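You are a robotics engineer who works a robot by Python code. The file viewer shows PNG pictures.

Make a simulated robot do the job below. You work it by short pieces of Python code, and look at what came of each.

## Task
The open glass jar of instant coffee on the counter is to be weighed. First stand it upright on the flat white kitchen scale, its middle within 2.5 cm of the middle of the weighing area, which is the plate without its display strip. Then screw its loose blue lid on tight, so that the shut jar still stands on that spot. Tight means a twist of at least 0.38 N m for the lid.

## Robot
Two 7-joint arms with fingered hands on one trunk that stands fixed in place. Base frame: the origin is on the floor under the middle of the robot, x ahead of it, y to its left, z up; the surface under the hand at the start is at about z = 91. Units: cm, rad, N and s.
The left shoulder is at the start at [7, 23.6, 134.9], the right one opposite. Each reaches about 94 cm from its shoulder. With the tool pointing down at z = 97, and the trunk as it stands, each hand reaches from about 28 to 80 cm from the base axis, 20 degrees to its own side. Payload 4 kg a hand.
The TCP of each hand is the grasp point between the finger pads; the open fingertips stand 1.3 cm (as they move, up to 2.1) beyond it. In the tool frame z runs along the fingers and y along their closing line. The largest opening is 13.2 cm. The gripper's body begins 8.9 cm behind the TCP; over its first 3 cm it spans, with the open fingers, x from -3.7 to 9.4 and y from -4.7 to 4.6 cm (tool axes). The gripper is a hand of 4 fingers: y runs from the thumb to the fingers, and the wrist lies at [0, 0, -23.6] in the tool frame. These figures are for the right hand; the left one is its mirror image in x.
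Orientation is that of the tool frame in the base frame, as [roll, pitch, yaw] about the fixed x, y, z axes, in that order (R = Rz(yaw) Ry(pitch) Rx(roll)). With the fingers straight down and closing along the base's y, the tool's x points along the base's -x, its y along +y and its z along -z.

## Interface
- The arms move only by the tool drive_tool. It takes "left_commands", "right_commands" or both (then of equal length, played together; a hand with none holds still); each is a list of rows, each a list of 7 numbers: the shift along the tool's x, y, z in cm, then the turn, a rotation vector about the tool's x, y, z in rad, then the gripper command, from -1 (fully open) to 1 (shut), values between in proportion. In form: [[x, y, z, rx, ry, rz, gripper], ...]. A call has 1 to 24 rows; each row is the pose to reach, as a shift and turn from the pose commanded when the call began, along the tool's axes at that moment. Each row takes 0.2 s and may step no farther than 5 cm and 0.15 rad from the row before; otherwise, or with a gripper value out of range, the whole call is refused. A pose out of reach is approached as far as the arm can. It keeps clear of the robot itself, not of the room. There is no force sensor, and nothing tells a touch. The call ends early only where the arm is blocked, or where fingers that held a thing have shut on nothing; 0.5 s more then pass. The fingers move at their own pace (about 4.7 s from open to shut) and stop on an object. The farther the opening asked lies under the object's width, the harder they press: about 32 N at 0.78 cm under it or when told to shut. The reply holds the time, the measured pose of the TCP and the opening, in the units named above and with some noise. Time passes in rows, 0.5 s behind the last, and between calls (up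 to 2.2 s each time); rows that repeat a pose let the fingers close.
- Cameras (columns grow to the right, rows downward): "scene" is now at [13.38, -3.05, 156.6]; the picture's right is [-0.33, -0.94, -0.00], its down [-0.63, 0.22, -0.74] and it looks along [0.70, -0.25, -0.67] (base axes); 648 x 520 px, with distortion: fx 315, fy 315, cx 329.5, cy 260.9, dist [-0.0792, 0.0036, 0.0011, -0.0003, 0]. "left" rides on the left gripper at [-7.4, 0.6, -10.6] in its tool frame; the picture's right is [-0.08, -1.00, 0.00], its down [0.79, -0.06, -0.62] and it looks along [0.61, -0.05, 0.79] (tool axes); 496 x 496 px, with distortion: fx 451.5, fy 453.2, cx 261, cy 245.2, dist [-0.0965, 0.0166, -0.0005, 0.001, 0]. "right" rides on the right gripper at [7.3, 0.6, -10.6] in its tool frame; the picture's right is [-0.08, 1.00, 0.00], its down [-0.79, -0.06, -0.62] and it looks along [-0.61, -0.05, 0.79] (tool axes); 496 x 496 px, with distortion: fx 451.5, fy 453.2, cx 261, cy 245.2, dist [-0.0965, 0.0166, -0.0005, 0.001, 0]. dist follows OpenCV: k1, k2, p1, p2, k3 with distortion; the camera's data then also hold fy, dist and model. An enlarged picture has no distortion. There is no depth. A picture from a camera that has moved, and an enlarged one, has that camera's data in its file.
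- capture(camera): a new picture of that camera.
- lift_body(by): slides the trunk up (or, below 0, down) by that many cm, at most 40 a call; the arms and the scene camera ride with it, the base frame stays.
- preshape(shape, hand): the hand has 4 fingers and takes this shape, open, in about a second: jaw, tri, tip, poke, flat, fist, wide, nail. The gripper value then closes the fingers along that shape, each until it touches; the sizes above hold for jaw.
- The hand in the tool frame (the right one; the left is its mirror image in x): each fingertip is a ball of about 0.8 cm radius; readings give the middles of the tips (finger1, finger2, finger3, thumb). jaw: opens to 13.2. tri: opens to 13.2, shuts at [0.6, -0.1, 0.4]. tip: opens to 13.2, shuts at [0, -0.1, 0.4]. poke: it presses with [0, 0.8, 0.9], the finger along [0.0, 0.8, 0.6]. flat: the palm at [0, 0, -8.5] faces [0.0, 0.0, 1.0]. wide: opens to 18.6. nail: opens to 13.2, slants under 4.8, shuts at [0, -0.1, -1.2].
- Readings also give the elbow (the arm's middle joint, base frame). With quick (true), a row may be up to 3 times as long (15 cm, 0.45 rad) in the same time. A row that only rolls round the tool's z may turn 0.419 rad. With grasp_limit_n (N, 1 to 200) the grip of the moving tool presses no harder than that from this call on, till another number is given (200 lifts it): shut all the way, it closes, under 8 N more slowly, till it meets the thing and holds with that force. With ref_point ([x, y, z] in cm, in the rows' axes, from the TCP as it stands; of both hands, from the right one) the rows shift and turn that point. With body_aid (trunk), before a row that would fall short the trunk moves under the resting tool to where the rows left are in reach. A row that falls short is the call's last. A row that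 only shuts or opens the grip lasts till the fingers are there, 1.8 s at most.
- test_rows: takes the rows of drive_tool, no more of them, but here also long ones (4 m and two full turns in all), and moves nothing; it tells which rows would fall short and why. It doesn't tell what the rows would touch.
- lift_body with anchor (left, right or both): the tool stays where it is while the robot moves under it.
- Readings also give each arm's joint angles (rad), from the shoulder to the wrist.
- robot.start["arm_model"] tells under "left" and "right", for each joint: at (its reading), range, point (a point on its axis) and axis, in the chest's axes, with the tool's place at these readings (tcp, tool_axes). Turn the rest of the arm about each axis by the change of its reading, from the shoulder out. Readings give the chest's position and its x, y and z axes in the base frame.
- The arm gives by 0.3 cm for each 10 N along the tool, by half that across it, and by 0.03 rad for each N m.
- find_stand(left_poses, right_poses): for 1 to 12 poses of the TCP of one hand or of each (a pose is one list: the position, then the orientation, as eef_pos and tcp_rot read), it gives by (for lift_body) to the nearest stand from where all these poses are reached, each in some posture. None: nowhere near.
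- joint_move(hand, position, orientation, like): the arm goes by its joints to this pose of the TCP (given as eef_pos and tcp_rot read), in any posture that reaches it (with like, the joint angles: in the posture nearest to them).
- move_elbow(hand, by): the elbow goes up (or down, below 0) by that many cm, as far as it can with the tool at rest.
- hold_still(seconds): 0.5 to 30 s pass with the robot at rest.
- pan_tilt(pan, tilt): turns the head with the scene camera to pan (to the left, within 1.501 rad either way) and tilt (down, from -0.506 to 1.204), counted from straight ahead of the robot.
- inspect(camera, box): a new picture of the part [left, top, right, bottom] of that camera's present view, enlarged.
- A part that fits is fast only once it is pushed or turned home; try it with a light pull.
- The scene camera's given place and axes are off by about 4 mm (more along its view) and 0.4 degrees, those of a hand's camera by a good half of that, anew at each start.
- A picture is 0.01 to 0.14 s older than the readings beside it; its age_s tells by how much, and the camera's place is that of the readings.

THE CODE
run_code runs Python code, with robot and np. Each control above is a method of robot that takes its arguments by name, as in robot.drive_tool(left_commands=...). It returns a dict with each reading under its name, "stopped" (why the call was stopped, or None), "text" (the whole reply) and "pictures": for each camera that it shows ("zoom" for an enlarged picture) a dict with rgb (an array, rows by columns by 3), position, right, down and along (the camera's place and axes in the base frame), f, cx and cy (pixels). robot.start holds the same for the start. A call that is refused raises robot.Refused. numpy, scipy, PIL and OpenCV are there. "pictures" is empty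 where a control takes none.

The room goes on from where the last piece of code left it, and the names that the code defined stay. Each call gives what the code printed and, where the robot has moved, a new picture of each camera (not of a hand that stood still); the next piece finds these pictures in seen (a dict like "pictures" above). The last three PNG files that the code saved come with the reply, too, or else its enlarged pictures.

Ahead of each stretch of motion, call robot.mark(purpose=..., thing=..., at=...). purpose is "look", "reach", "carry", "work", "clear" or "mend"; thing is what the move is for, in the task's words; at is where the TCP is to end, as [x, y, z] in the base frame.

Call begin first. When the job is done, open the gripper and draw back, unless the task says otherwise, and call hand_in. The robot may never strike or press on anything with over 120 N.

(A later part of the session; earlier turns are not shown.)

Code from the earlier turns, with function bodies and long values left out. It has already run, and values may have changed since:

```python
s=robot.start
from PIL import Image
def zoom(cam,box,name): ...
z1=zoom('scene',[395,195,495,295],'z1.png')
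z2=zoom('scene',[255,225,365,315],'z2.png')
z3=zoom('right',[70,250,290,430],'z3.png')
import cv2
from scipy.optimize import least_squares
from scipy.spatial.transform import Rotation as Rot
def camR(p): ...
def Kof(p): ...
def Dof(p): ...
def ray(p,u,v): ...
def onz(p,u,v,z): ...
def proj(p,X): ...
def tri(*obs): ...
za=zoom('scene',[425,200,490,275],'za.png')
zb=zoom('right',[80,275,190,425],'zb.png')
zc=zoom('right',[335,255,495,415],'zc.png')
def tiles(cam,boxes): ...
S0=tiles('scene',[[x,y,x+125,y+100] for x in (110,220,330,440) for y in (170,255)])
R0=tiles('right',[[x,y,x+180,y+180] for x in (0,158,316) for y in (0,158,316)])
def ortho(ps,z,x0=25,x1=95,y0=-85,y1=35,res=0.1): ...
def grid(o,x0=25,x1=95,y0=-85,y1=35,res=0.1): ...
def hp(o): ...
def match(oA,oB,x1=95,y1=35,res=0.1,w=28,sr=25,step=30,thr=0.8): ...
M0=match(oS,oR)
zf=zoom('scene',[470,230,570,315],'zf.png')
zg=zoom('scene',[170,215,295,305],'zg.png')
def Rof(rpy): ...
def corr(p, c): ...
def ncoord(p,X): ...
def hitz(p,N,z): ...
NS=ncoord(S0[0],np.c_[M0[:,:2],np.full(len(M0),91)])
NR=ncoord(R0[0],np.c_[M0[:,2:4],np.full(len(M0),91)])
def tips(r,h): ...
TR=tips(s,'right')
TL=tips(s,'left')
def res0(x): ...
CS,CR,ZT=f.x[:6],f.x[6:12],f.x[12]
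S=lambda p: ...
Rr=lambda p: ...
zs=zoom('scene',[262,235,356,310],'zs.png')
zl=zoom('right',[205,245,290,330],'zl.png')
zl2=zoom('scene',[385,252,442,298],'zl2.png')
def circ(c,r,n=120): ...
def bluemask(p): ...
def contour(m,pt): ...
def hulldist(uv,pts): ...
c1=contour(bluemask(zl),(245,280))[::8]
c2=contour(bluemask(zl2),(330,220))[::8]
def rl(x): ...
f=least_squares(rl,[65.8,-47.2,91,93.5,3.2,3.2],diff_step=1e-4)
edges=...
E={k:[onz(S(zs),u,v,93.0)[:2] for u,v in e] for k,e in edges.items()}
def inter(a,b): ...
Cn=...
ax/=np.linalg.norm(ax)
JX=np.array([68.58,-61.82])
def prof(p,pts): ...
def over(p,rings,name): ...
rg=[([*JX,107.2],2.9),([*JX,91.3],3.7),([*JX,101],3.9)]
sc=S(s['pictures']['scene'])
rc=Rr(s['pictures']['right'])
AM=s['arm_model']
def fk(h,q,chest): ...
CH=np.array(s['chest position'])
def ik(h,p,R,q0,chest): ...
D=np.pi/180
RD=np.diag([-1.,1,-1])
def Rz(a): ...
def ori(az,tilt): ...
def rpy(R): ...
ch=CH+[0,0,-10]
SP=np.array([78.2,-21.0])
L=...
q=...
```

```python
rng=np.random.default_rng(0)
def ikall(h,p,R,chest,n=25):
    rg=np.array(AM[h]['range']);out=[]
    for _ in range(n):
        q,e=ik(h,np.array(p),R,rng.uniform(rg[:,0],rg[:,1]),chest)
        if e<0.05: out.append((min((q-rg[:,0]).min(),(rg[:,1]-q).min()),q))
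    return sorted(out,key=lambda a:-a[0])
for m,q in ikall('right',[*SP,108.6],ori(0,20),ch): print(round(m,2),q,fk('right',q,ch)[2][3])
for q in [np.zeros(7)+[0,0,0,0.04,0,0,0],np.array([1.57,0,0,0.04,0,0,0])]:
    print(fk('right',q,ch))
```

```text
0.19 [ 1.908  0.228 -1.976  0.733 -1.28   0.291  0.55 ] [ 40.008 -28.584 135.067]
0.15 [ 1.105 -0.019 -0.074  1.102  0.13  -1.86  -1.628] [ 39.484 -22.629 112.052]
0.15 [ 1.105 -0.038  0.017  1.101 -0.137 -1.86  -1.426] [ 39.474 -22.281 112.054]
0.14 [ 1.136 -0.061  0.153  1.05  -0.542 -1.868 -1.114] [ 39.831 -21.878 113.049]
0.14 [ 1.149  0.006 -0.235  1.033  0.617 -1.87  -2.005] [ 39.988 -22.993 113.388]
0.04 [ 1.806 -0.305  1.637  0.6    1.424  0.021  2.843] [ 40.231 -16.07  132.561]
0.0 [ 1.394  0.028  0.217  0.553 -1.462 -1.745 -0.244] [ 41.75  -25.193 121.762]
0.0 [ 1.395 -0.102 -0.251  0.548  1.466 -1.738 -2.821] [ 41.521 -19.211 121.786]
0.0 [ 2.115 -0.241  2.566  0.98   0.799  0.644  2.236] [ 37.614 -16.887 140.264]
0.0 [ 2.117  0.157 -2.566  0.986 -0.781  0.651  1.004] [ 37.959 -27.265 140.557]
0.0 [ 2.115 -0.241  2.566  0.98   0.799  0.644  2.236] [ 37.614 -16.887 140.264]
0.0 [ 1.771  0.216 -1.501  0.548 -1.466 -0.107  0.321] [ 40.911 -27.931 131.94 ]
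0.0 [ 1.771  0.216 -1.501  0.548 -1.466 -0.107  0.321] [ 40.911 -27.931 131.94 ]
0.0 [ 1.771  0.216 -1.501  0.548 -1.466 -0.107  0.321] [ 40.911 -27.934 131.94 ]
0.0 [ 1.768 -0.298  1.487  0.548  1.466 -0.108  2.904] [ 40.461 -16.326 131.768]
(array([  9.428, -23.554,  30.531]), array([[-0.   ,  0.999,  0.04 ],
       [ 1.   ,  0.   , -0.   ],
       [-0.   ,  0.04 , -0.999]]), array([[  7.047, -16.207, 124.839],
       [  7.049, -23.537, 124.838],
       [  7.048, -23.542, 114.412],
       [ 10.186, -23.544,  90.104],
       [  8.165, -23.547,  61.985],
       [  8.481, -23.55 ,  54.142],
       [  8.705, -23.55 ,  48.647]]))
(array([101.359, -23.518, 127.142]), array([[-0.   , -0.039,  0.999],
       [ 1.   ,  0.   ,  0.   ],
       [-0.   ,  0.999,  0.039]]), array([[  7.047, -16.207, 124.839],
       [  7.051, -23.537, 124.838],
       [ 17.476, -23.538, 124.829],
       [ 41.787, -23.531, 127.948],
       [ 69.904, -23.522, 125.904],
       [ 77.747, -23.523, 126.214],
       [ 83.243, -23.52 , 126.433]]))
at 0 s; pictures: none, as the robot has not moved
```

```python
def row(p0,R0,p,R,g): return [*map(float,R0.T@(np.array(p)-p0)),*map(float,Rot.from_matrix(R0.T@R).as_rotvec()),float(g)]
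pr=np.array(s['right_eef_pos']);Rr0=Rof(s['right_tcp_rot'])
for x in(74,76,77,77.5,78,78.5):
    t=robot.test_rows(right_commands=[row(pr,Rr0,[x,-21.2,108.8],ori(0,0),-1)])
    fs=robot.find_stand(right_poses=[[x,-21.2,108.8,*map(float,rpy(ori(0,0)))]])
    print(x,t['text'],'|',fs['text'])
print({k:v for k,v in t.items() if k!='text'})
pl=np.array(s['left_eef_pos']);Rl0=Rof(s['left_tcp_rot'])
for dz in(0,4,8):
    t=robot.test_rows(left_commands=[row(pl,Rl0,[63,-12,102+dz],ori(-32,85),-1),row(pl,Rl0,[77.1,-20.9,99.3+dz],ori(-32,88),-1)]);print(dz,t['text'])
```

```text
74 right hand would fall short: row 1 (row 1: joint 1, 2, 5 at its end (1 is at the shoulder); short by 14.6 cm and 0.0 rad; another posture of the arm reaches the last pose; with body_aid the robot looks for a place from which the rows are in reach)
right fingertips at the last pose, as now bent (base frame): [[71.5, -13.7, 108.3], [73.8, -13.7, 108.3], [76.1, -13.7, 108.3], [73.8, -28.6, 108.4]] | by: 0.0
76 right hand would fall short: row 1 (row 1: joint 1, 2, 5 at its end (1 is at the shoulder); short by 16.7 cm and 0.0 rad; another posture of the arm reaches the last pose; with body_aid the robot looks for a place from which the rows are in reach)
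right fingertips at the last pose, as now bent (base frame): [[73.5, -13.7, 108.3], [75.8, -13.7, 108.3], [78.1, -13.7, 108.3], [75.8, -28.6, 108.4]] | by: None
77 right hand would fall short: row 1 (row 1: joint 1, 2, 5 at its end (1 is at the shoulder); short by 17.6 cm and 0.0 rad; another posture of the arm reaches the last pose; with body_aid the robot looks for a place from which the rows are in reach)
right fingertips at the last pose, as now bent (base frame): [[74.5, -13.7, 108.3], [76.8, -13.7, 108.3], [79.1, -13.7, 108.3], [76.8, -28.6, 108.4]] | by: None
77.5 right hand would fall short: row 1 (row 1: joint 1, 2, 5 at its end (1 is at the shoulder); short by 17.9 cm and 0.017 rad; another posture of the arm reaches the last pose; with body_aid the robot looks for a place from which the rows are in reach)
right fingertips at the last pose, as now bent (base frame): [[75.0, -13.7, 108.3], [77.3, -13.7, 108.3], [79.6, -13.7, 108.3], [77.3, -28.6, 108.4]] | by: None
78 right hand would fall short: row 1 (row 1: joint 1, 2, 5 at its end (1 is at the shoulder); short by 18.6 cm and 0.0 rad; another posture of the arm reaches the last pose; with body_aid the robot looks for a place from which the rows are in reach)
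right fingertips at the last pose, as now bent (base frame): [[75.5, -13.7, 108.3], [77.8, -13.7, 108.3], [80.1, -13.7, 108.3], [77.8, -28.6, 108.4]] | by: None
78.5 right hand would fall short: row 1 (row 1: joint 1, 2, 5 at its end (1 is at the shoulder); short by 19.1 cm and 0.0 rad; no clear posture reaches the last pose from here; it does with the tool turned by [0.0, -0.262, 0.0] rad about the base axes; with body_aid the robot looks for a place from which the rows are in reach)
right fingertips at the last pose, as now bent (base frame): [[76.0, -13.7, 108.3], [78.3, -13.7, 108.3], [80.6, -13.7, 108.3], [78.3, -28.6, 108.4]] | by: None
{'stopped': None, 'right hand would fall short': 'row 1 (row 1: joint 1, 2, 5 at its end (1 is at the shoulder); short by 19.1 cm and 0.0 rad; no clear posture reaches the last pose from here; it does with the tool turned by [0.0, -0.262, 0.0] rad about the base axes; with body_aid the robot looks for a place from which the rows are in reach)', 'right fingertips at the last pose, as now bent (base frame)': [[76.0, -13.7, 108.3], [78.3, -13.7, 108.3], [80.6, -13.7, 108.3], [78.3, -28.6, 108.4]], 'pictures': {}}
0 left hand would fall short: row 1 (row 1: joint 3, 7 at its end (1 is at the shoulder); short by 1.3 cm and 0.087 rad; another posture of the arm reaches the last pose; with body_aid the robot looks for a place from which the rows are in reach)
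left fingertips at the last pose, as now bent (base frame): [[81.5, -14.8, 101.7], [81.5, -14.8, 99.4], [81.4, -14.8, 97.1], [73.4, -27.5, 99.4]]
4 left hand would fall short: row 1 (row 1: joint 3, 7 at its end (1 is at the shoulder); short by 0.6 cm and 0.052 rad; another posture of the arm reaches the last pose; with body_aid the robot looks for a place from which the rows are in reach)
left fingertips at the last pose, as now bent (base frame): [[81.5, -14.8, 105.7], [81.5, -14.8, 103.4], [81.4, -14.8, 101.1], [73.4, -27.5, 103.4]]
8 every row is in reach
left fingertips at the last pose, as now bent (base frame): [[81.5, -14.8, 109.7], [81.5, -14.8, 107.4], [81.4, -14.8, 105.1], [73.4, -27.5, 107.4]]
at 0 s; pictures: scene
```

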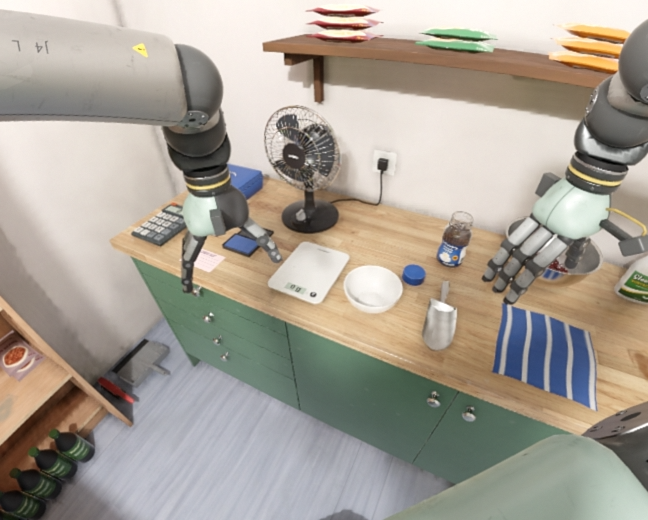

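```python
SP=np.array([77.6,-21.3])
for dz in(2,4):
  for az in(-20,-32,-45,-55):
    out=[]
    for tl in(80,85,90):
        R=ori(az,tl);P=np.array([*SP,99.3+dz])-0.4*R[:,2]
        t=robot.test_rows(left_commands=[row(pl,Rl0,P-9*R[:,2]+[0,0,3],ori(az,tl-8),-1),row(pl,Rl0,P,R,-1)])
        out.append(t['text'].split('\n')[0][:110].replace('left hand would fall short','').replace('(1 is at the shoulder)',''))
    print(dz,az,out)
ch=CH+[0,0,-2]
q=np.array([0.8,0.3,0,1.3,0,-1.3,-1.5])
for p,R in[([61,-57,110],ori(-32,45)),([68.56,-61.75,101],ori(-32,45)),([*SP,103],ori(0,45)),([65.7,-47.1,93],ori(0,0)),([65.7,-47.1,93],ori(50,0)),([*SP,112],ori(70,0)),([*SP,109],ori(0,0))]:
    q,e=ik('right',np.array(p),R,q,ch);print(p,q,round(e,2),fk('right',q,ch)[2][3])
q1,_=ik('right',np.array([61,-57,110]),ori(-32,45),np.array([0.8,0.3,0,1.3,0,-1.3,-1.5]),ch)
q0=np.array(s['right_joint angles'])
for a in np.linspace(0,1,9): print(a,fk('right',q0+a*(q1-q0),ch)[0])
```

```text
2 -20 ['every row is in reach', 'every row is in reach', 'every row is in reach']
2 -32 ['every row is in reach', 'every row is in reach', 'every row is in reach']
2 -45 ['every row is in reach', 'every row is in reach', 'every row is in reach']
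2 -55 ['every row is in reach', 'every row is in reach', ': row 2 (row 2: joint 7 at its end ; short by 0.9 cm and 0.017']
4 -20 ['every row is in reach', 'every row is in reach', 'every row is in reach']
4 -32 ['every row is in reach', 'every row is in reach', 'every row is in reach']
4 -45 ['every row is in reach', 'every row is in reach', 'every row is in reach']
4 -55 ['every row is in reach', 'every row is in reach', 'every row is in reach']
[61, -57, 110] [ 0.422  0.257  0.486  1.863  0.046 -1.567 -1.597] 0.0 [ 23.188 -33.785 103.669]
[68.56, -61.75, 101] [ 0.517  0.288  0.48   1.416  0.028 -1.215 -1.6  ] 0.0 [ 25.716 -34.792 105.613]
[np.float64(77.6), np.float64(-21.3), 103] [ 0.558  0.001 -0.069  1.522  0.054 -1.294 -1.555] 0.0 [ 28.089 -23.35  105.024]
[65.7, -47.1, 93] [ 0.786  0.275  0.291  0.979 -0.084 -1.802 -1.887] 0.0 [ 32.644 -33.837 111.503]
[65.7, -47.1, 93] [ 0.817  0.279  0.396  0.925 -0.493 -1.799 -2.43 ] 0.0 [ 33.128 -34.271 112.32 ]
[np.float64(77.6), np.float64(-21.3), 112] [ 1.458 -0.017  0.032  0.299 -0.179 -1.76  -2.603] 0.0 [ 41.913 -23.053 132.044]
[np.float64(77.6), np.float64(-21.3), 109] [ 1.455 -0.059 -0.038  0.221  0.285 -1.68  -1.791] 0.0 [ 41.847 -21.37  131.95 ]
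0.0 [ 32.724 -42.639 122.822]
0.125 [ 44.537 -39.46  123.397]
0.25 [ 54.669 -36.339 128.911]
0.375 [ 61.462 -36.745 137.31 ]
0.5 [ 64.617 -42.296 144.338]
0.625 [ 65.032 -51.464 145.575]
0.75 [ 64.069 -59.988 138.809]
0.875 [ 62.694 -62.879 125.424]
1.0 [ 61. -57. 110.]
at 0 s; pictures: scene
```

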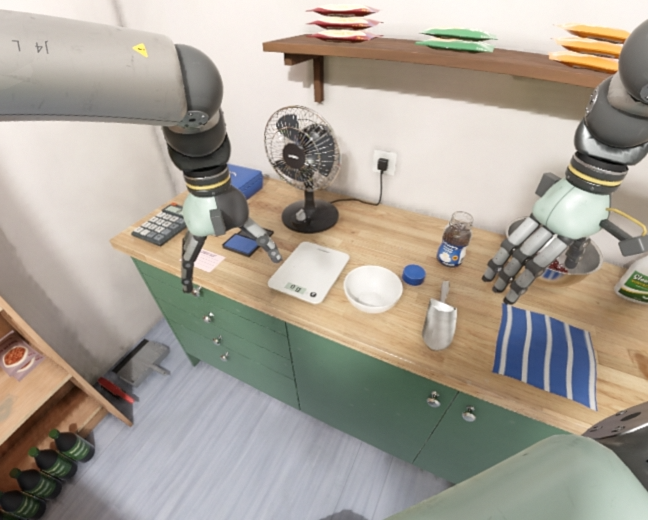

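```python
w1=onz(S(z1),0,56,91);w2=onz(S(z1),600,200,91);print('wall',w1,w2)
n=np.array([-(w2-w1)[1],(w2-w1)[0],0]);n/=np.linalg.norm(n);print(n,n@w1)
for uv in[(305,35),(500,49)]:
    d=ray(sc,*uv);X=sc['position']+d*((w1-sc['position'])@n)/(d@n);print('shelf back',X)
zsft=X[2]
for uv in[(263,42),(450,59),(600,77)]:
    X=onz(sc,*uv,zsft);print('front',X,n@w1-n@X)
print('jar from wall',n@w1-n[:2]@JX)
for az in(-25,-32,-40):
    out=[]
    for tl in(80,85,90):
        R=ori(az,tl);P=np.array([*SP,99.3])-0.4*R[:,2]
        t=robot.test_rows(left_commands=[row(pl,Rl0,P-9*R[:,2]+[0,0,3],ori(az,tl-8),-1),row(pl,Rl0,P,R,-1)])
        out.append(t['text'].split('\n')[0][:110])
    print(az,out)
G=np.array([68.56,-61.75,101]);RG=ori(-32,45)
for back in(12,16,20):
  for seed in([0.8,0.3,0,1.3,0,-1.3,-1.5],[0.8,0.8,-0.2,1.8,0.6,-1.3,-1.5],[0.3,0.8,0.6,1.8,-0.6,-1.3,-1.0]):
    P=G-back*RG[:,2];q1,e=ik('right',P,RG,np.array(seed),CH)
    T=np.array([fk('right',q0+a*(q1-q0),CH)[0] for a in np.linspace(0,1,21)]);u=(P-pr)/np.linalg.norm(P-pr)
    dev=np.linalg.norm((T-pr)-np.outer(np.clip((T-pr)@u,0,np.linalg.norm(P-pr)),u),axis=1).max()
    print(back,q1,round(e,2),'dev',round(dev,1),'wall dist',round((n@w1-T@n).min(),1),'zmax',T[:,2].max().round(1))
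```

```text
wall [104.708 -57.027  91.   ] [ 74.769 -86.929  91.   ]
[ 0.707 -0.708  0.   ] 114.34252427683087
shelf back [126.88  -34.882 145.537]
shelf back [ 86.179 -75.533 145.773]
front [112.83  -19.13  145.773] 21.074688255930695
front [ 73.325 -50.183 145.773] 27.01954713570686
front [ 56.311 -73.634 145.773] 22.449600829733598
jar from wall 22.138821865822266
-25 ['every row is in reach', 'every row is in reach', 'every row is in reach']
-32 ['every row is in reach', 'every row is in reach', 'every row is in reach']
-40 ['every row is in reach', 'every row is in reach', 'every row is in reach']
12 [ 0.393  0.237  0.499  1.831  0.033 -1.501 -1.59 ] 0.0 dev 35.0 wall dist 24.6 zmax 146.7
12 [ 0.409  0.241  0.42   1.819  0.423 -1.5   -1.91 ] 0.0 dev 38.3 wall dist 24.0 zmax 150.8
12 [ 0.421  0.266  0.618  1.801 -0.657 -1.497 -1.019] 0.0 dev 28.9 wall dist 25.9 zmax 140.3
16 [ 0.378  0.239  0.491  1.952  0.059 -1.61  -1.603] 0.0 dev 34.3 wall dist 27.5 zmax 147.2
16 [ 0.367  0.321  0.34   1.934  0.565 -1.621 -1.938] 0.0 dev 37.2 wall dist 26.9 zmax 150.6
16 [ 0.458  0.169  0.676  1.931 -0.607 -1.623 -1.162] 0.0 dev 30.5 wall dist 28.1 zmax 143.8
20 [ 0.372  0.251  0.482  2.062  0.073 -1.722 -1.602] 0.0 dev 33.5 wall dist 30.3 zmax 147.8
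20 [ 0.327  0.43   0.269  2.042  0.663 -1.747 -1.91 ] 0.0 dev 35.7 wall dist 29.8 zmax 150.2
20 [ 0.485  0.112  0.689  2.05  -0.517 -1.737 -1.293] 0.0 dev 31.7 wall dist 30.5 zmax 146.7
at 0 s; pictures: scene
```

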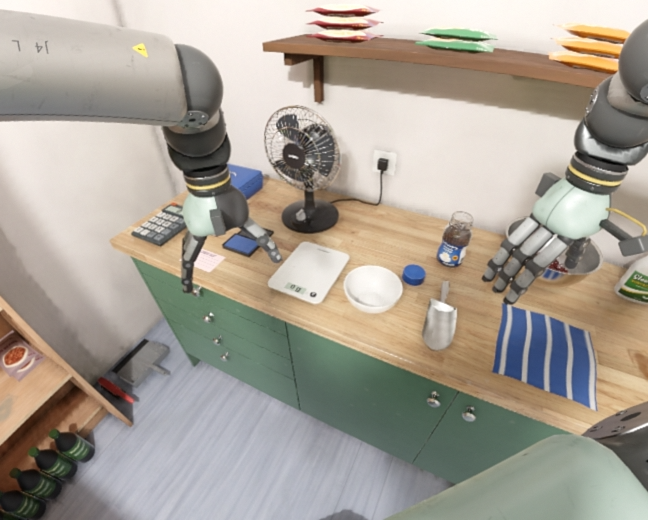

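```python
P=G-22*RG[:,2];q1,e=ik('right',P,RG,np.array([0.45,0.25,0.55,2.0,-0.2,-1.7,-1.45]),CH);print(P,q1)
robot.mark(purpose='reach',thing='jar of instant coffee',at=[float(a) for a in G])
try:
    r=robot.joint_move(hand='right',position=[float(a) for a in P],orientation=[float(a) for a in rpy(RG)],like=[float(a) for a in q1]);print(r['text'])
except robot.Refused as ex: print('refused',ex)
```

```text
[ 55.367 -53.506 116.556] [ 0.425  0.178  0.576  2.113 -0.187 -1.781 -1.477]
clock: 2.9
left_eef_pos: [54.46, -0.16, 120.33]
left_tcp_rot: [3.14, -0.002, 3.141]
left_gripper_width: 13.17
left_shape: jaw
left_fingertips: [[-2.26, 7.36, 0.44], [-0.01, 7.42, 0.48], [2.29, 7.45, 0.48], [0.08, -7.55, 0.45]]
left_joint angles: [2.368, 0.005, -2.255, 1.527, -0.929, 0.824, -1.628]
left_elbow: [32.6, 21.31, 158.32]
right_eef_pos: [55.2, -53.45, 116.64]
right_tcp_rot: [-3.14, 0.788, 2.59]
right_gripper_width: 13.2
right_shape: jaw
right_fingertips: [[2.4, 7.39, 0.52], [-0.03, 7.33, 0.58], [-2.27, 7.37, 0.56], [-0.03, -7.47, 0.39]]
right_joint angles: [-0.473, 1.726, 0.564, 2.07, -1.216, -0.548, 1.052]
right_elbow: [12.46, -57.42, 139.93]
trunk travel left (down, up): [-82.8, 11.2]
chest position: [0.33, -0.12, 135.09]
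chest axes: [[1.0, 0.0, -0.003], [0.0, 1.0, 0.002], [0.003, -0.002, 1.0]]
head pan, tilt: [-0.34, 0.731]
at 3 s; pictures: scene, right
```

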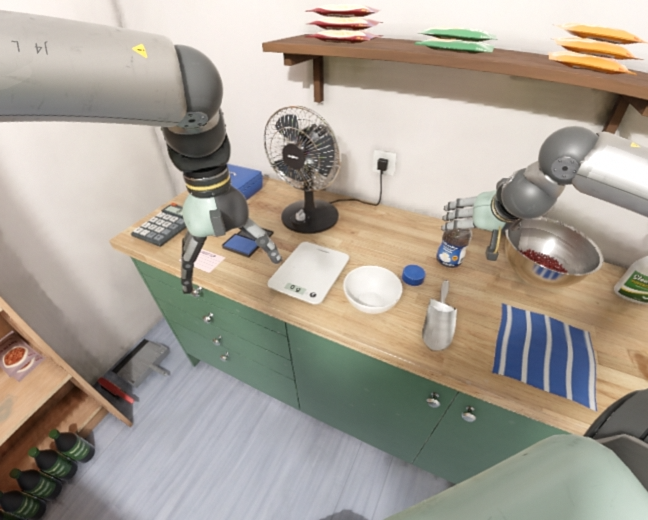

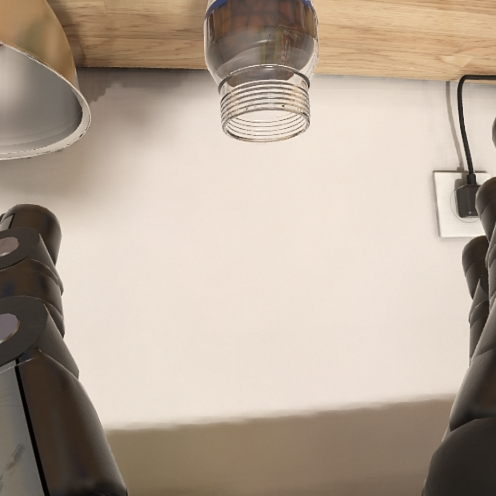

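```python
CMD={'right':(P.copy(),RG.copy()),'left':(pl.copy(),Rl0.copy())}
def test(h,L,g=-1):
    t=robot.test_rows(**{h+'_commands':[row(*CMD[h],p,R,g) for p,R in L]});return t['text'].split('\n')[0]
L=[(G,RG),(G+[0,0,8],RG),([*SP,109],ori(0,45)),([*SP,103],ori(0,45)),([SP[0]-8,SP[1],114],ori(0,45)),([65.7,-47.1,104],ori(0,0)),([65.7,-47.1,93],ori(0,0)),([65.7,-47.1,113],ori(0,0)),([*SP,112],ori(0,0)),([*SP,109],ori(0,0))]
for k in range(1,len(L)+1): print(k,test('right',L[:k]))
qn=np.array(r['right_joint angles'])
def selfmotion(h,p,R,q,chest,sgn,n=60):
    out=[];prev=None;rg=np.array(AM[h]['range'])
    for i in range(n):
        a,B,pts=fk(h,q,chest);J=[]
        for j in range(7):
            d=np.zeros(7);d[j]=1e-5;a2,B2,_=fk(h,q+d,chest);J.append(np.r_[a2-a,20*Rot.from_matrix(B2@B.T).as_rotvec()]/1e-5)
        v=np.linalg.svd(np.array(J).T)[2][-1]
        if prev is None: v*=sgn*np.sign(fk(h,q+1e-3*v,chest)[2][3][2]-pts[3][2])
        elif v@prev<0: v=-v
        prev=v;out.append((q,pts[3]));q2=q+0.12*v
        if (q2<rg[:,0]).any() or (q2>rg[:,1]).any(): break
        q,e=ik(h,p,R,q2,chest)
    return out
for nm,PP in(('here',P),('10 back',G-10*RG[:,2]),('jar',G)):
    q,e=ik('right',PP,RG,qn,CH);o=selfmotion('right',PP,RG,q,CH,-1);print(nm)
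    for q,el in o[::6]+[o[-1]]: print('  ',q,el)
zj=zoom('right',[185,0,340,155],'zj.png')
over(Rr(zj),[([68.56,-61.75,107.2],2.9),([68.56,-61.75,101],3.97)],'zj.png')
```

```text
1 every row is in reach
2 every row is in reach
3 right hand would fall short: row 3 (row 3: joint 1, 2 at its end (1 is at the shoulder); short by 4.3 cm and 0.052 rad; another posture of the arm reaches the last pose; with body_aid the robot looks for a place from which the rows are in reach)
4 right hand would fall short: row 3, 4 (row 3: joint 1, 2 at its end (1 is at the shoulder); short by 4.3 cm and 0.052 rad; another posture of the arm reaches the last pose; with body_aid the robot looks for a place from which the rows are in reach)
5 right hand would fall short: row 3, 4, 5 (row 3: joint 1, 2 at its end (1 is at the shoulder); short by 4.3 cm and 0.052 rad; another posture of the arm reaches the last pose; with body_aid the robot looks for a place from which the rows are in reach)
6 right hand would fall short: row 3, 4, 5, 6 (row 3: joint 1, 2 at its end (1 is at the shoulder); short by 4.3 cm and 0.052 rad; another posture of the arm reaches the last pose; with body_aid the robot looks for a place from which the rows are in reach)
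7 right hand would fall short: row 3, 4, 5, 6, 7 (row 3: joint 1, 2 at its end (1 is at the shoulder); short by 4.3 cm and 0.052 rad; another posture of the arm reaches the last pose; with body_aid the robot looks for a place from which the rows are in reach)
8 right hand would fall short: row 3, 4, 5, 6, 7, 8 (row 3: joint 1, 2 at its end (1 is at the shoulder); short by 4.3 cm and 0.052 rad; another posture of the arm reaches the last pose; with body_aid the robot looks for a place from which the rows are in reach)
9 right hand would fall short: row 3, 4, 5, 6, 7, 8, 9 (row 3: joint 1, 2 at its end (1 is at the shoulder); short by 4.3 cm and 0.052 rad; another posture of the arm reaches the last pose; with body_aid the robot looks for a place from which the rows are in reach)
10 right hand would fall short: row 3, 4, 5, 6, 7, 8, 9, 10 (row 3: joint 1, 2 at its end (1 is at the shoulder); short by 4.3 cm and 0.052 rad; another posture of the arm reaches the last pose; with body_aid the robot looks for a place from which the rows are in reach)
here
   [-0.485  1.737  0.561  2.052 -1.2   -0.54   1.05 ] [ 12.865 -57.51  140.16 ]
   [-0.951  1.675  1.095  2.042 -1.288 -0.578  1.02 ] [ 13.098 -57.79  137.384]
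   [-1.113  1.668  1.271  2.04  -1.306 -0.587  1.014] [ 13.167 -57.815 136.818]
10 back
   [-0.858  1.924  0.53   1.726 -0.723 -0.475  0.904] [ 19.048 -55.571 141.631]
   [-1.11   1.827  0.895  1.715 -0.816 -0.534  0.806] [ 17.935 -56.515 138.044]
jar
   [-1.152  2.185  0.432  1.368 -0.403 -0.288  0.998] [ 27.484 -51.159 140.818]
   [-1.152  2.185  0.432  1.368 -0.403 -0.288  0.998] [ 27.484 -51.159 140.818]
zj.png (496, 496, 3) {'position': array([ 44.9 , -46.31, 118.83]), 'right': array([0.571, 0.819, 0.054]), 'down': array([ 0.07 , -0.114,  0.991]), 'along': array([ 0.818, -0.562, -0.122]), 'f': 1383.8, 'cx': 243.8, 'cy': 772.2, 'age_s': 0.019}
at 3 s; pictures: scene, zj.png
```

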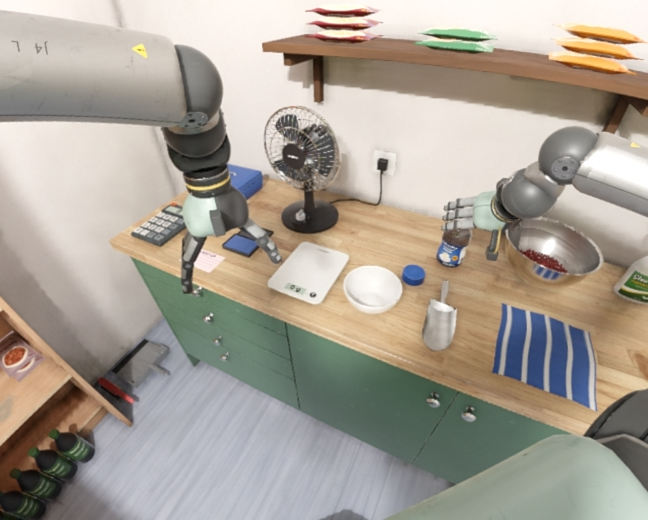

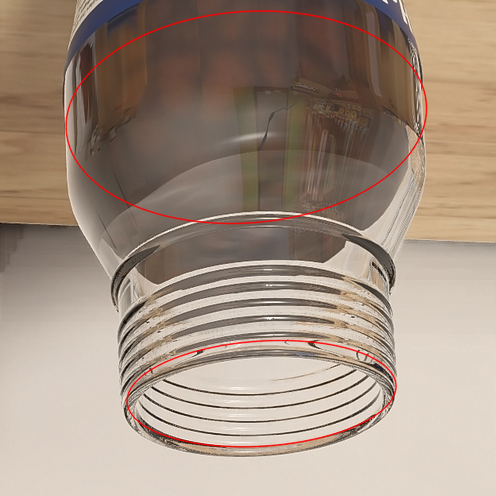

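```python
HP=np.array([[x,y,z] for x in(-4,0,4) for y in(-8.5,8.2) for z in(1.3,-4)]+[[9.4,0,-9],[9.4,0,-12],[0,0,-8.5]])
def pathinfo(qa,qb):
    F=[fk('right',qa+a*(qb-qa),CH) for a in np.linspace(0,1,21)];T=np.array([f[0] for f in F])
    A,B=T[0],T[-1];Ln=np.linalg.norm(B-A);u=(B-A)/max(Ln,1e-6)
    dev=np.linalg.norm((T-A)-np.outer(np.clip((T-A)@u,0,Ln),u),axis=1).max()
    X=np.concatenate([f[0]+HP@f[1].T for f in F])
    dj=np.hypot(np.maximum(np.linalg.norm(X[:,:2]-JX,axis=1)-4,0),np.maximum(X[:,2]-107.3,0)).min()
    return 'dev %.1f sink %.1f jar %.1f'%(dev,min(A[2],B[2])-T[:,2].min(),dj)
for back in(22,16,12):
    PP=G-back*RG[:,2];q,e=ik('right',PP,RG,q1,CH);o=selfmotion('right',PP,RG,q,CH,1);o2=selfmotion('right',PP,RG,q,CH,-1)
    o=o[::-1]+o2[1:];print(back)
    for q,el in o[::4]+[o[-1]]: print('  ',q,el,pathinfo(qn,q))
```

```text
22
   [ 0.884 -0.12   1.118  2.028 -1.416 -1.944 -0.967] [ 34.846 -22.163 113.819] dev 21.8 sink 0.0 jar 12.5
   [ 0.703 -0.043  0.929  2.066 -1.055 -1.859 -1.092] [ 30.978 -24.559 109.486] dev 18.2 sink 0.0 jar 12.3
   [ 0.558  0.046  0.765  2.095 -0.674 -1.809 -1.253] [ 27.299 -27.302 106.693] dev 16.1 sink 0.0 jar 12.1
   [ 0.448  0.149  0.613  2.111 -0.285 -1.784 -1.431] [ 24.116 -30.482 105.226] dev 15.2 sink 0.0 jar 12.1
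   [ 0.369  0.27   0.466  2.114  0.108 -1.779 -1.614] [ 21.612 -34.155 104.98 ] dev 15.3 sink 0.0 jar 12.0
   [ 0.323  0.409  0.318  2.103  0.5   -1.795 -1.796] [ 19.868 -38.26  105.938] dev 16.2 sink 0.0 jar 12.0
   [ 0.309  0.569  0.162  2.08   0.886 -1.833 -1.967] [ 18.823 -42.668 108.16 ] dev 17.7 sink 0.0 jar 12.1
   [ 0.33   0.75  -0.018  2.046  1.256 -1.901 -2.111] [ 18.28  -47.181 111.791] dev 19.5 sink 0.0 jar 12.3
   [ 0.359  0.849 -0.126  2.026  1.428 -1.948 -2.164] [ 18.134 -49.345 114.165] dev 20.4 sink 0.0 jar 12.4
16
   [ 0.664  0.107  0.896  1.834 -1.42  -1.715 -0.64 ] [ 29.708 -29.691 109.049] dev 17.5 sink 0.0 jar 7.5
   [ 0.55   0.14   0.789  1.889 -1.042 -1.653 -0.873] [ 26.762 -30.591 106.945] dev 15.7 sink 0.0 jar 7.5
   [ 0.468  0.165  0.69   1.927 -0.659 -1.625 -1.127] [ 24.51  -31.213 105.64 ] dev 14.8 sink 0.0 jar 7.4
   [ 0.409  0.199  0.586  1.948 -0.274 -1.613 -1.383] [ 22.847 -32.106 104.95 ] dev 14.8 sink 0.0 jar 7.2
   [ 0.374  0.247  0.475  1.951  0.113 -1.611 -1.638] [ 21.836 -33.422 104.839] dev 15.6 sink 0.0 jar 7.1
   [ 0.366  0.309  0.361  1.938  0.498 -1.618 -1.893] [ 21.514 -35.14  105.301] dev 17.0 sink 0.0 jar 7.1
   [ 0.382  0.383  0.244  1.907  0.878 -1.639 -2.147] [ 21.789 -37.219 106.345] dev 19.1 sink 0.0 jar 6.9
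   [ 0.418  0.477  0.117  1.86   1.254 -1.682 -2.39 ] [ 22.359 -39.798 108.051] dev 21.5 sink 0.0 jar 6.8
   [ 0.44   0.538  0.043  1.831  1.437 -1.719 -2.497] [ 22.566 -41.446 109.248] dev 22.6 sink 0.0 jar 6.8
12
   [ 0.47   0.495  0.529  1.683 -1.44  -1.375 -0.133] [ 22.986 -41.419 109.488] dev 13.1 sink 0.0 jar 4.4
   [ 0.472  0.358  0.632  1.728 -1.207 -1.467 -0.488] [ 23.808 -37.441 107.596] dev 13.9 sink 0.0 jar 4.4
   [ 0.441  0.291  0.638  1.777 -0.877 -1.491 -0.822] [ 23.308 -35.291 106.31 ] dev 14.1 sink 0.0 jar 4.4
   [ 0.411  0.255  0.599  1.812 -0.521 -1.499 -1.135] [ 22.677 -34.    105.467] dev 14.5 sink 0.0 jar 4.2
   [ 0.394  0.239  0.536  1.83  -0.155 -1.501 -1.438] [ 22.349 -33.32  105.063] dev 15.4 sink 0.0 jar 3.9
   [ 0.397  0.238  0.462  1.828  0.213 -1.501 -1.737] [ 22.557 -33.089 105.096] dev 16.9 sink 0.0 jar 3.8
   [ 0.423  0.244  0.391  1.808  0.577 -1.498 -2.039] [ 23.417 -33.094 105.562] dev 19.1 sink 0.0 jar 3.5
   [ 0.474  0.247  0.336  1.771  0.929 -1.489 -2.354] [ 24.956 -33.04  106.459] dev 22.0 sink 0.0 jar 3.2
   [ 0.553  0.228  0.324  1.72   1.252 -1.459 -2.692] [ 27.232 -32.352 107.796] dev 25.7 sink 0.0 jar 3.3
   [ 0.638  0.165  0.388  1.686  1.427 -1.389 -2.962] [ 29.67  -30.41  109.199] dev 29.3 sink 0.0 jar 3.2
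at 3 s; pictures: none, as the robot has not moved
```

```python
P=G-16*RG[:,2];q1=[0.409,0.199,0.586,1.948,-0.274,-1.613,-1.383]
robot.mark(purpose='reach',thing='jar of instant coffee',at=[float(a) for a in G])
def show(r,hs=('right',)):
    print('t',r['clock'],'stopped',r['stopped'],'chest z',r['chest position'][2])
    for h in hs:
        p,R=CMD[h];print(h,r[h+'_eef_pos'],'err',np.array(r[h+'_eef_pos'])-p,'rot err',Rot.from_matrix(Rof(r[h+'_tcp_rot'])@R.T).as_rotvec(),'w',r[h+'_gripper_width'],'\n  q',r[h+'_joint angles'],'tips',r[h+'_fingertips'])
    for k in r:
        if k not in s: print(k,':',r[k])
try:
    r=robot.joint_move(hand='right',position=[float(a) for a in P],orientation=[float(a) for a in rpy(RG)],like=q1);CMD['right']=(P.copy(),RG.copy());show(r)
    for k in (1,4,7,len(L)): print(k,test('right',L[:k]))
except robot.Refused as ex: print('refused',ex)
```

```text
t 6.1 stopped None chest z 135.1
right [59.02, -55.76, 112.36] err [ 0.055 -0.005  0.046] rot err [ 0.001  0.003 -0.003] w 13.2 
  q [0.763, 1.375, -0.599, 1.878, -1.25, -0.71, 0.784] tips [[2.4, 7.39, 0.52], [-0.03, 7.33, 0.58], [-2.27, 7.37, 0.56], [-0.03, -7.47, 0.39]]
1 every row is in reach
4 every row is in reach
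7 every row is in reach
10 right hand would fall short: row 9, 10 (row 9: joint 3 at its end (1 is at the shoulder); short by 16.4 cm and 0.0 rad; another posture of the arm reaches the last pose; with body_aid the robot looks for a place from which the rows are in reach)
at 6 s; pictures: scene, right
```

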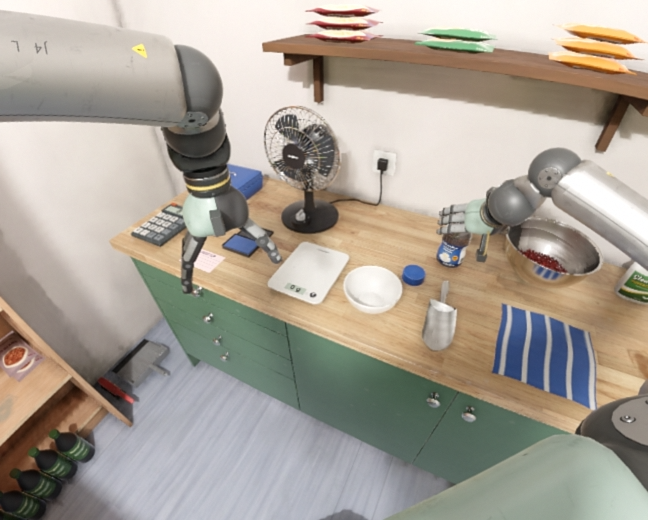

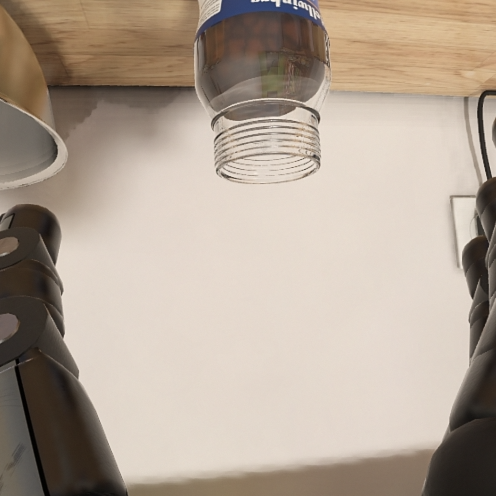

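```python
zk=zoom('right',[170,0,360,190],'zk.png')
zk0=zk
def bearing(p,a,b):
    # horizontal tangent rays -> axis bearing and half-angle
    da=ray(p,*a)[:2];db=ray(p,*b)[:2];da/=np.linalg.norm(da);db/=np.linalg.norm(db)
    m=(da+db)/np.linalg.norm(da+db);return p['position'][:2],m,np.arccos(da@db)/2
over(Rr(zk),[([68.56,-61.75,107.2],2.9),([68.56,-61.75,101],3.97)],'zk2.png')
```

```text
zk.png (496, 496, 3) {'position': array([ 48.5 , -48.45, 114.64]), 'right': array([0.578, 0.815, 0.053]), 'down': array([ 0.071, -0.115,  0.991]), 'along': array([ 0.813, -0.569, -0.124]), 'f': 1135.8, 'cx': 238.0, 'cy': 634.4, 'age_s': 0.045}
at 6 s; pictures: zk.png, zk2.png
```

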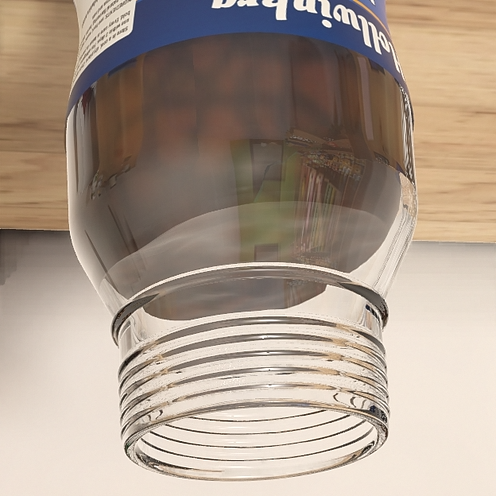

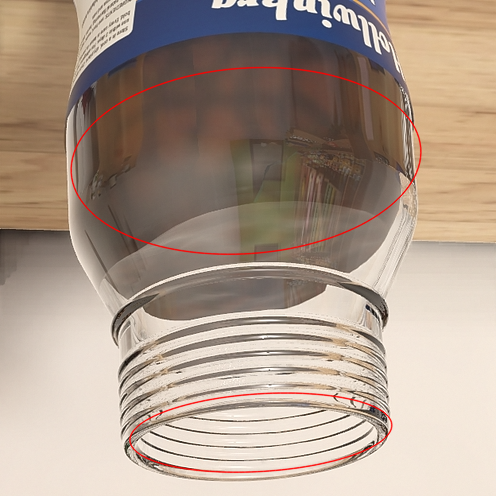

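```python
from scipy.spatial.transform import Slerp
from scipy.interpolate import BSpline
def gw(w): return float(np.clip(1-2*w/13.2,-1,1))
GR={'left':-1.0,'right':-1.0}
def ease(n):
    t=np.arange(1,n+1)/n;return t*t*(3-2*t)
def curve(pts,ss):
    pts=np.array(pts,float);k=min(len(pts)-1,2);m=len(pts)
    kn=np.r_[np.zeros(k),np.linspace(0,1,m-k+1),np.ones(k)];B=BSpline(kn,pts,k)(np.linspace(0,1,400))
    d=np.r_[0,np.cumsum(np.linalg.norm(np.diff(B,axis=0),axis=1))]
    if d[-1]<1e-9: return np.repeat(pts[:1],len(ss),0)
    return np.array([np.interp(ss*d[-1],d,B[:,i]) for i in range(3)]).T
def path(h,pts,R1,n,g=None,g0=None,rs=(0,1),start=None):
    p0,R0=start or CMD[h];ss=ease(n);Ps=curve([p0]+list(pts),ss)
    Rs=Slerp([0,1],Rot.from_matrix([R0,R1]))(np.clip((ss-rs[0])/(rs[1]-rs[0]),0,1)).as_matrix()
    g=GR[h] if g is None else g;g0=GR[h] if g0 is None else g0
    return [(p,R,g0+(g-g0)*a) for p,R,a in zip(Ps,Rs,ss)]
def rows(h,Lp): return [row(*CMD[h],p,R,g) for p,R,g in Lp]
def tst(**k): return robot.test_rows(**{h+'_commands':rows(h,v) for h,v in k.items()})['text'].split('\nleft finger')[0].split('\nright finger')[0]
def go(left=None,right=None,**kw):
    k={h:v for h,v in(('left',left),('right',right)) if v}
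    r=robot.drive_tool(**{h+'_commands':rows(h,v) for h,v in k.items()},**kw)
    for h,v in k.items(): CMD[h]=(np.array(v[-1][0],float),v[-1][1]);GR[h]=v[-1][2]
    show(r,k.keys());return r
G=np.array([68.5,-61.82,101.1])-0.2*RG[:,2]
robot.mark(purpose='reach',thing='jar of instant coffee',at=[float(a) for a in G])
r=go(right=path('right',[G],RG,11,gw(10.6)))
```

```text
t 8.7 stopped None chest z 135.04
right [68.37, -61.72, 101.33] err [-0.01   0.025  0.089] rot err [ 0.003  0.005 -0.003] w 10.29 
  q [0.747, 1.129, -0.721, 1.356, -0.763, -0.682, 0.23] tips [[2.27, 5.9, 0.55], [-0.01, 5.92, 0.51], [-2.32, 5.9, 0.51], [-0.03, -5.89, 0.36]]
right joints allow a turn about the tool's z of : [6.283, -3.491]
at 9 s; pictures: scene, right
```

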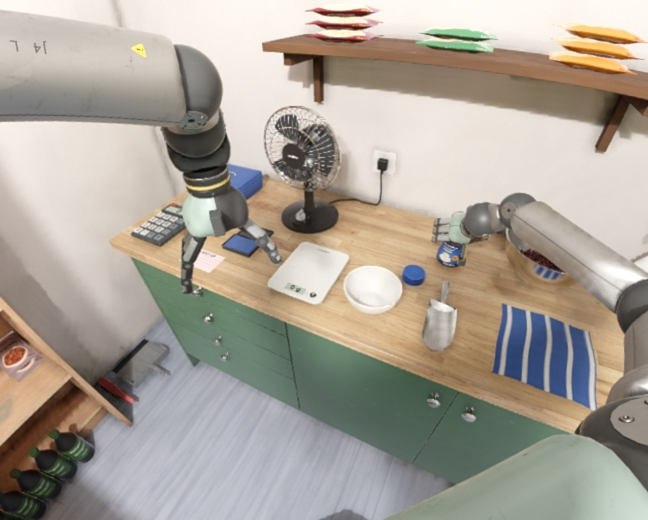

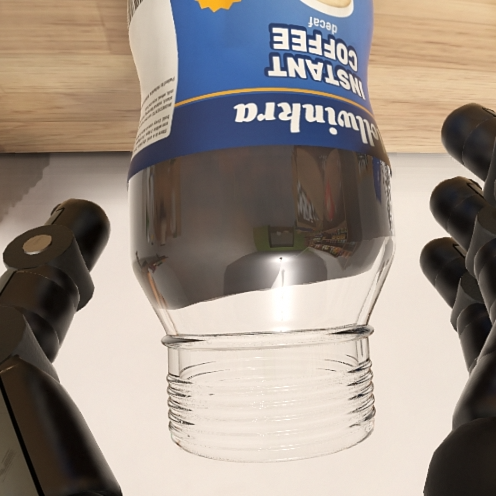

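```python
pre=seen['right']
print(bearing(Rr(pre),(129,210),(394,195)))
r=go(right=[(*CMD['right'],1.0)],grasp_limit_n=20)
grasped=robot.capture(camera='right')['pictures']['right'];rgrasp=r
```

```text
(array([ 57.595, -54.111]), array([ 0.822, -0.57 ]), np.float64(0.29375352925020776))
t 10.9 stopped None chest z 135.04
right [68.32, -61.74, 101.34] err [-0.06   0.005  0.099] rot err [ 0.001  0.003 -0.003] w 6.99 
  q [0.747, 1.131, -0.721, 1.358, -0.761, -0.682, 0.23] tips [[2.31, 4.05, 0.51], [0.05, 4.43, 0.47], [-2.28, 4.01, 0.47], [0.03, -4.67, 0.29]]
right joints allow a turn about the tool's z of : [6.283, -3.491]
at 11 s; pictures: scene, right
```

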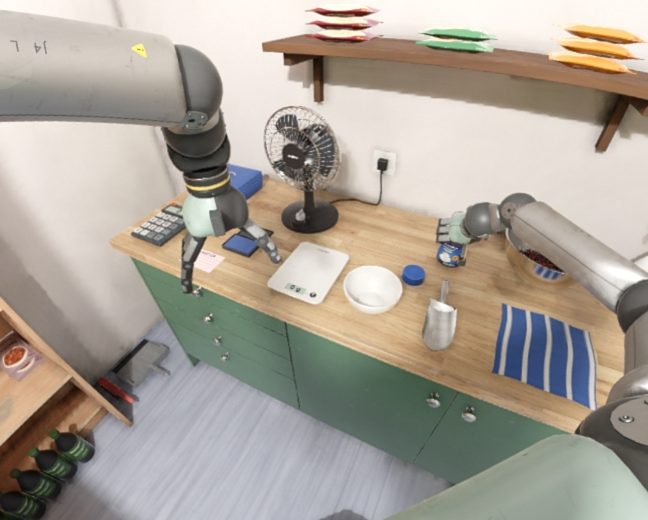

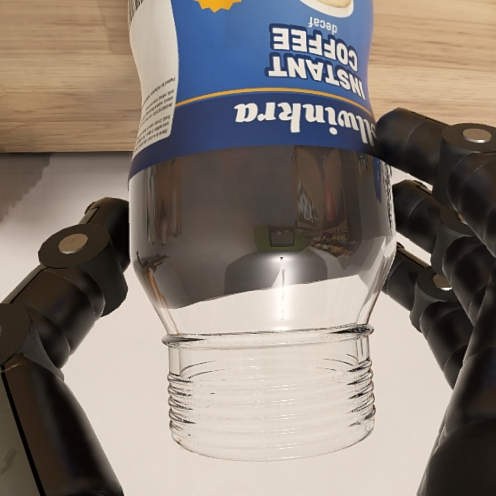

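```python
SP=np.array([77.55,-21.3]);W=Cn.mean(0)+2.33*ax;print(W,np.linalg.norm(W-SP))
RP=ori(-5,45);off=RG.T@(np.array([68.5,-61.78,G[2]])-G)
PL=np.array([*SP,G[2]+1.96])-RP@off
Lp=path('right',[G+[0,0,9],PL+[0,0,8],PL+[0,0,1.0]],RP,22,rs=(0.08,0.9))
print(tst(right=Lp))
robot.mark(purpose='carry',thing='jar of instant coffee',at=[float(a) for a in PL])
r=go(right=Lp)
zz=zoom('scene',[262,195,382,315],'zz.png')
```

```text
[ 79.136 -21.247] 1.5867449878966993
every row is in reach
t 15.6 stopped None chest z 134.84
right [77.4, -21.25, 104.14] err [-0.027  0.073 -0.061] rot err [-0.003  0.002  0.001] w 6.99 
  q [1.018, 0.572, -0.916, 1.442, -0.937, -0.951, 0.234] tips [[2.3, 3.97, 0.51], [0.05, 4.43, 0.47], [-2.27, 3.91, 0.49], [0.03, -4.67, 0.29]]
right joints allow a turn about the tool's z of : [5.061, -4.189]
zz.png (520, 648, 3) {'position': array([ 13.69,  -3.  , 156.57]), 'right': array([-0.334, -0.943,  0.   ]), 'down': array([-0.633,  0.224, -0.741]), 'along': array([ 0.698, -0.247, -0.672]), 'f': 1354.6, 'cx': 356.7, 'cy': 285.6, 'age_s': 0.046}
at 16 s; pictures: scene, right, zz.png
```

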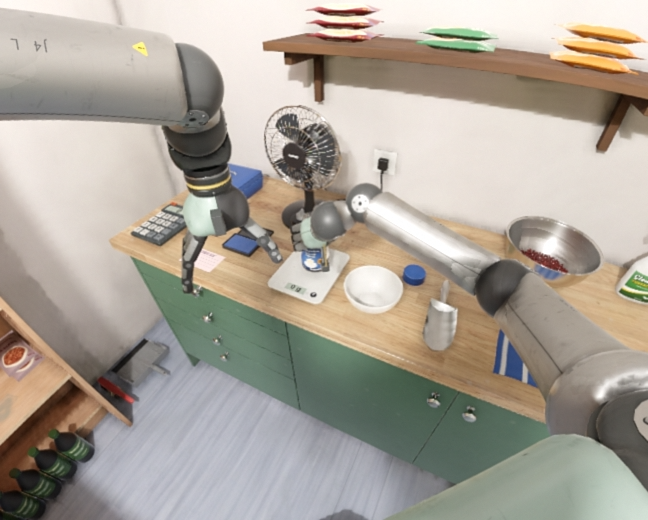

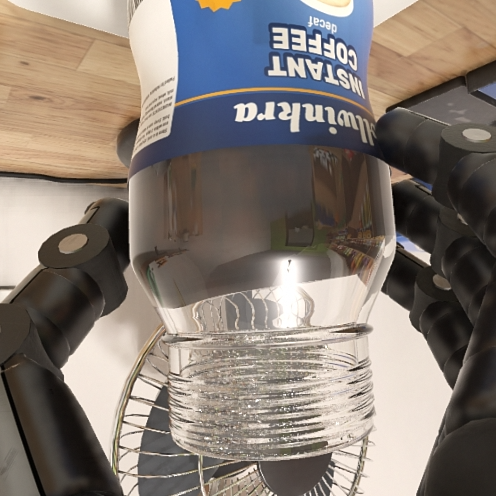

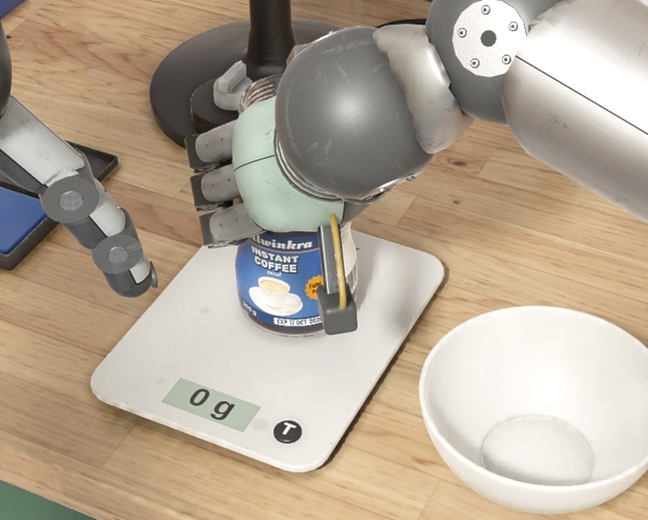

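```python
r=go(right=path('right',[PL-[0,0,0.03]],RP,4))
zz=zoom('scene',[262,235,356,310],'zz.png')
over(S(zz),[([*SP,93.3],3.75),([*W,93],2.5)]+[([*c,93],0.2) for c in Cn],'zz.png')
```

```text
t 16.7 stopped None chest z 134.84
right [77.34, -21.21, 103.03] err [-0.087  0.113 -0.141] rot err [-0.003  0.002  0.001] w 6.99 
  q [1.007, 0.576, -0.935, 1.436, -0.897, -0.942, 0.215] tips [[2.3, 3.97, 0.51], [0.05, 4.43, 0.47], [-2.27, 3.91, 0.49], [0.03, -4.67, 0.29]]
right joints allow a turn about the tool's z of : [4.887, -4.189]
zz.png (520, 648, 3) {'position': array([ 13.68,  -3.  , 156.57]), 'right': array([-0.334, -0.943,  0.   ]), 'down': array([-0.633,  0.224, -0.741]), 'along': array([ 0.698, -0.247, -0.672]), 'f': 2162.5, 'cx': 465.6, 'cy': 179.7, 'age_s': 0.03}
at 17 s; pictures: scene, right, zz.png
```

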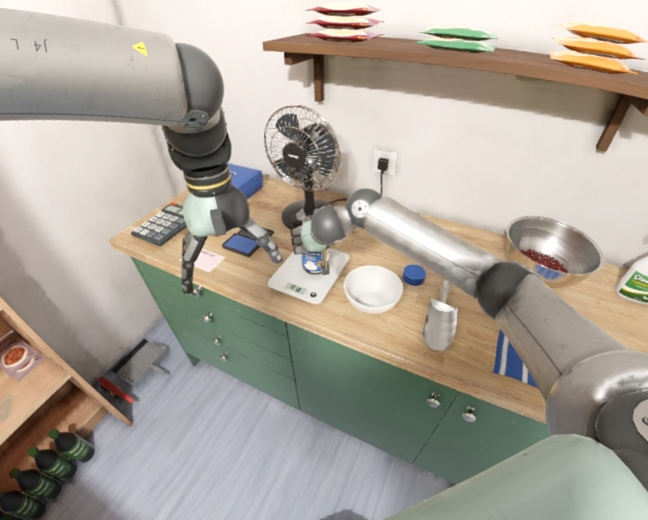

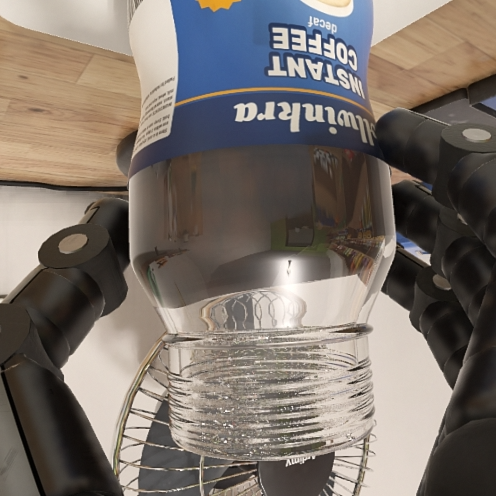

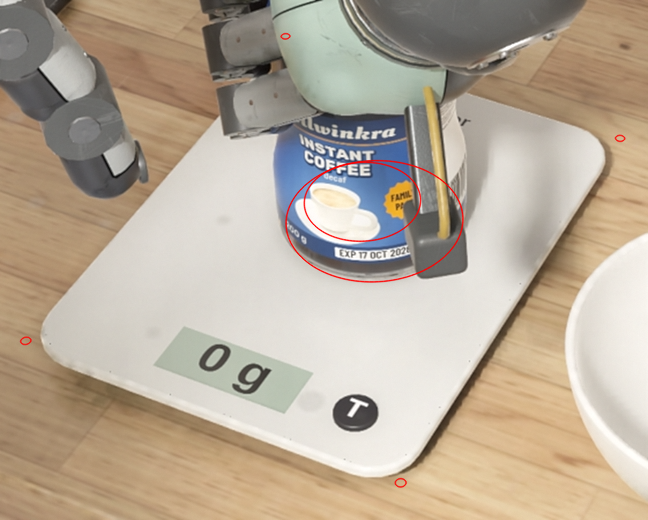

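```python
zz=zoom('scene',[262,235,356,310],'zz.png')
c=robot.capture(camera='right');now=c['pictures']['right'];print(c['text'])
def shift(a,b,box):
    x0,y0,x1,y1=box;A=cv2.cvtColor(a['rgb'],cv2.COLOR_RGB2GRAY)[y0:y1,x0:x1].astype(np.float32);B=cv2.cvtColor(b['rgb'],cv2.COLOR_RGB2GRAY)[y0:y1,x0:x1].astype(np.float32)
    Wm=np.eye(2,3,dtype=np.float32);cc,Wm=cv2.findTransformECC(A,B,Wm,cv2.MOTION_TRANSLATION);return Wm[:,2],round(cc,3)
print(shift(grasped,now,(220,10,360,140)))
```

```text
zz.png (520, 648, 3) {'position': array([ 13.68,  -3.  , 156.57]), 'right': array([-0.334, -0.943,  0.   ]), 'down': array([-0.633,  0.224, -0.741]), 'along': array([ 0.698, -0.247, -0.672]), 'f': 2162.5, 'cx': 465.6, 'cy': 179.7, 'age_s': 0.03}
taken
(array([-0.346, -0.537], dtype=float32), 0.973)
at 17 s; pictures: zz.png
```

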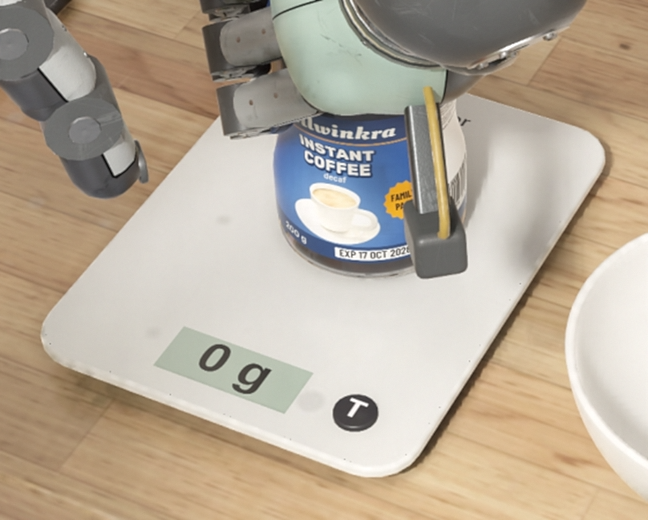

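```python
SC0=s['pictures']['scene']
def S(p):
    q=dict(p)
    for k in('position','right','down','along'): q[k]=SC0[k]
    return corr(q,CS)
r=go(right=path('right',[PL-[0,0,0.28]],RP,2))
zz=zoom('scene',[262,235,356,310],'zz.png')
over(S(zz),[([*SP,93.3],3.75)],'zz.png')
now=robot.capture(camera='right')['pictures']['right'];print(shift(grasped,now,(220,10,360,140)))
```

```text
t 17.1 stopped None chest z 134.84
right [77.32, -21.26, 103.0] err [-0.107  0.063  0.079] rot err [-0.001  0.     0.001] w 6.99 
  q [1.005, 0.578, -0.937, 1.438, -0.892, -0.941, 0.213] tips [[2.3, 3.97, 0.51], [0.05, 4.43, 0.47], [-2.27, 3.91, 0.49], [0.03, -4.67, 0.29]]
right joints allow a turn about the tool's z of : [4.887, -4.189]
zz.png (520, 648, 3) {'position': array([ 13.65,  -2.99, 156.58]), 'right': array([-0.334, -0.943,  0.   ]), 'down': array([-0.633,  0.224, -0.741]), 'along': array([ 0.698, -0.247, -0.672]), 'f': 2162.5, 'cx': 465.6, 'cy': 179.7, 'age_s': 0.047}
(array([-0.288, -0.077], dtype=float32), 0.975)
at 17 s; pictures: scene, zz.png
```

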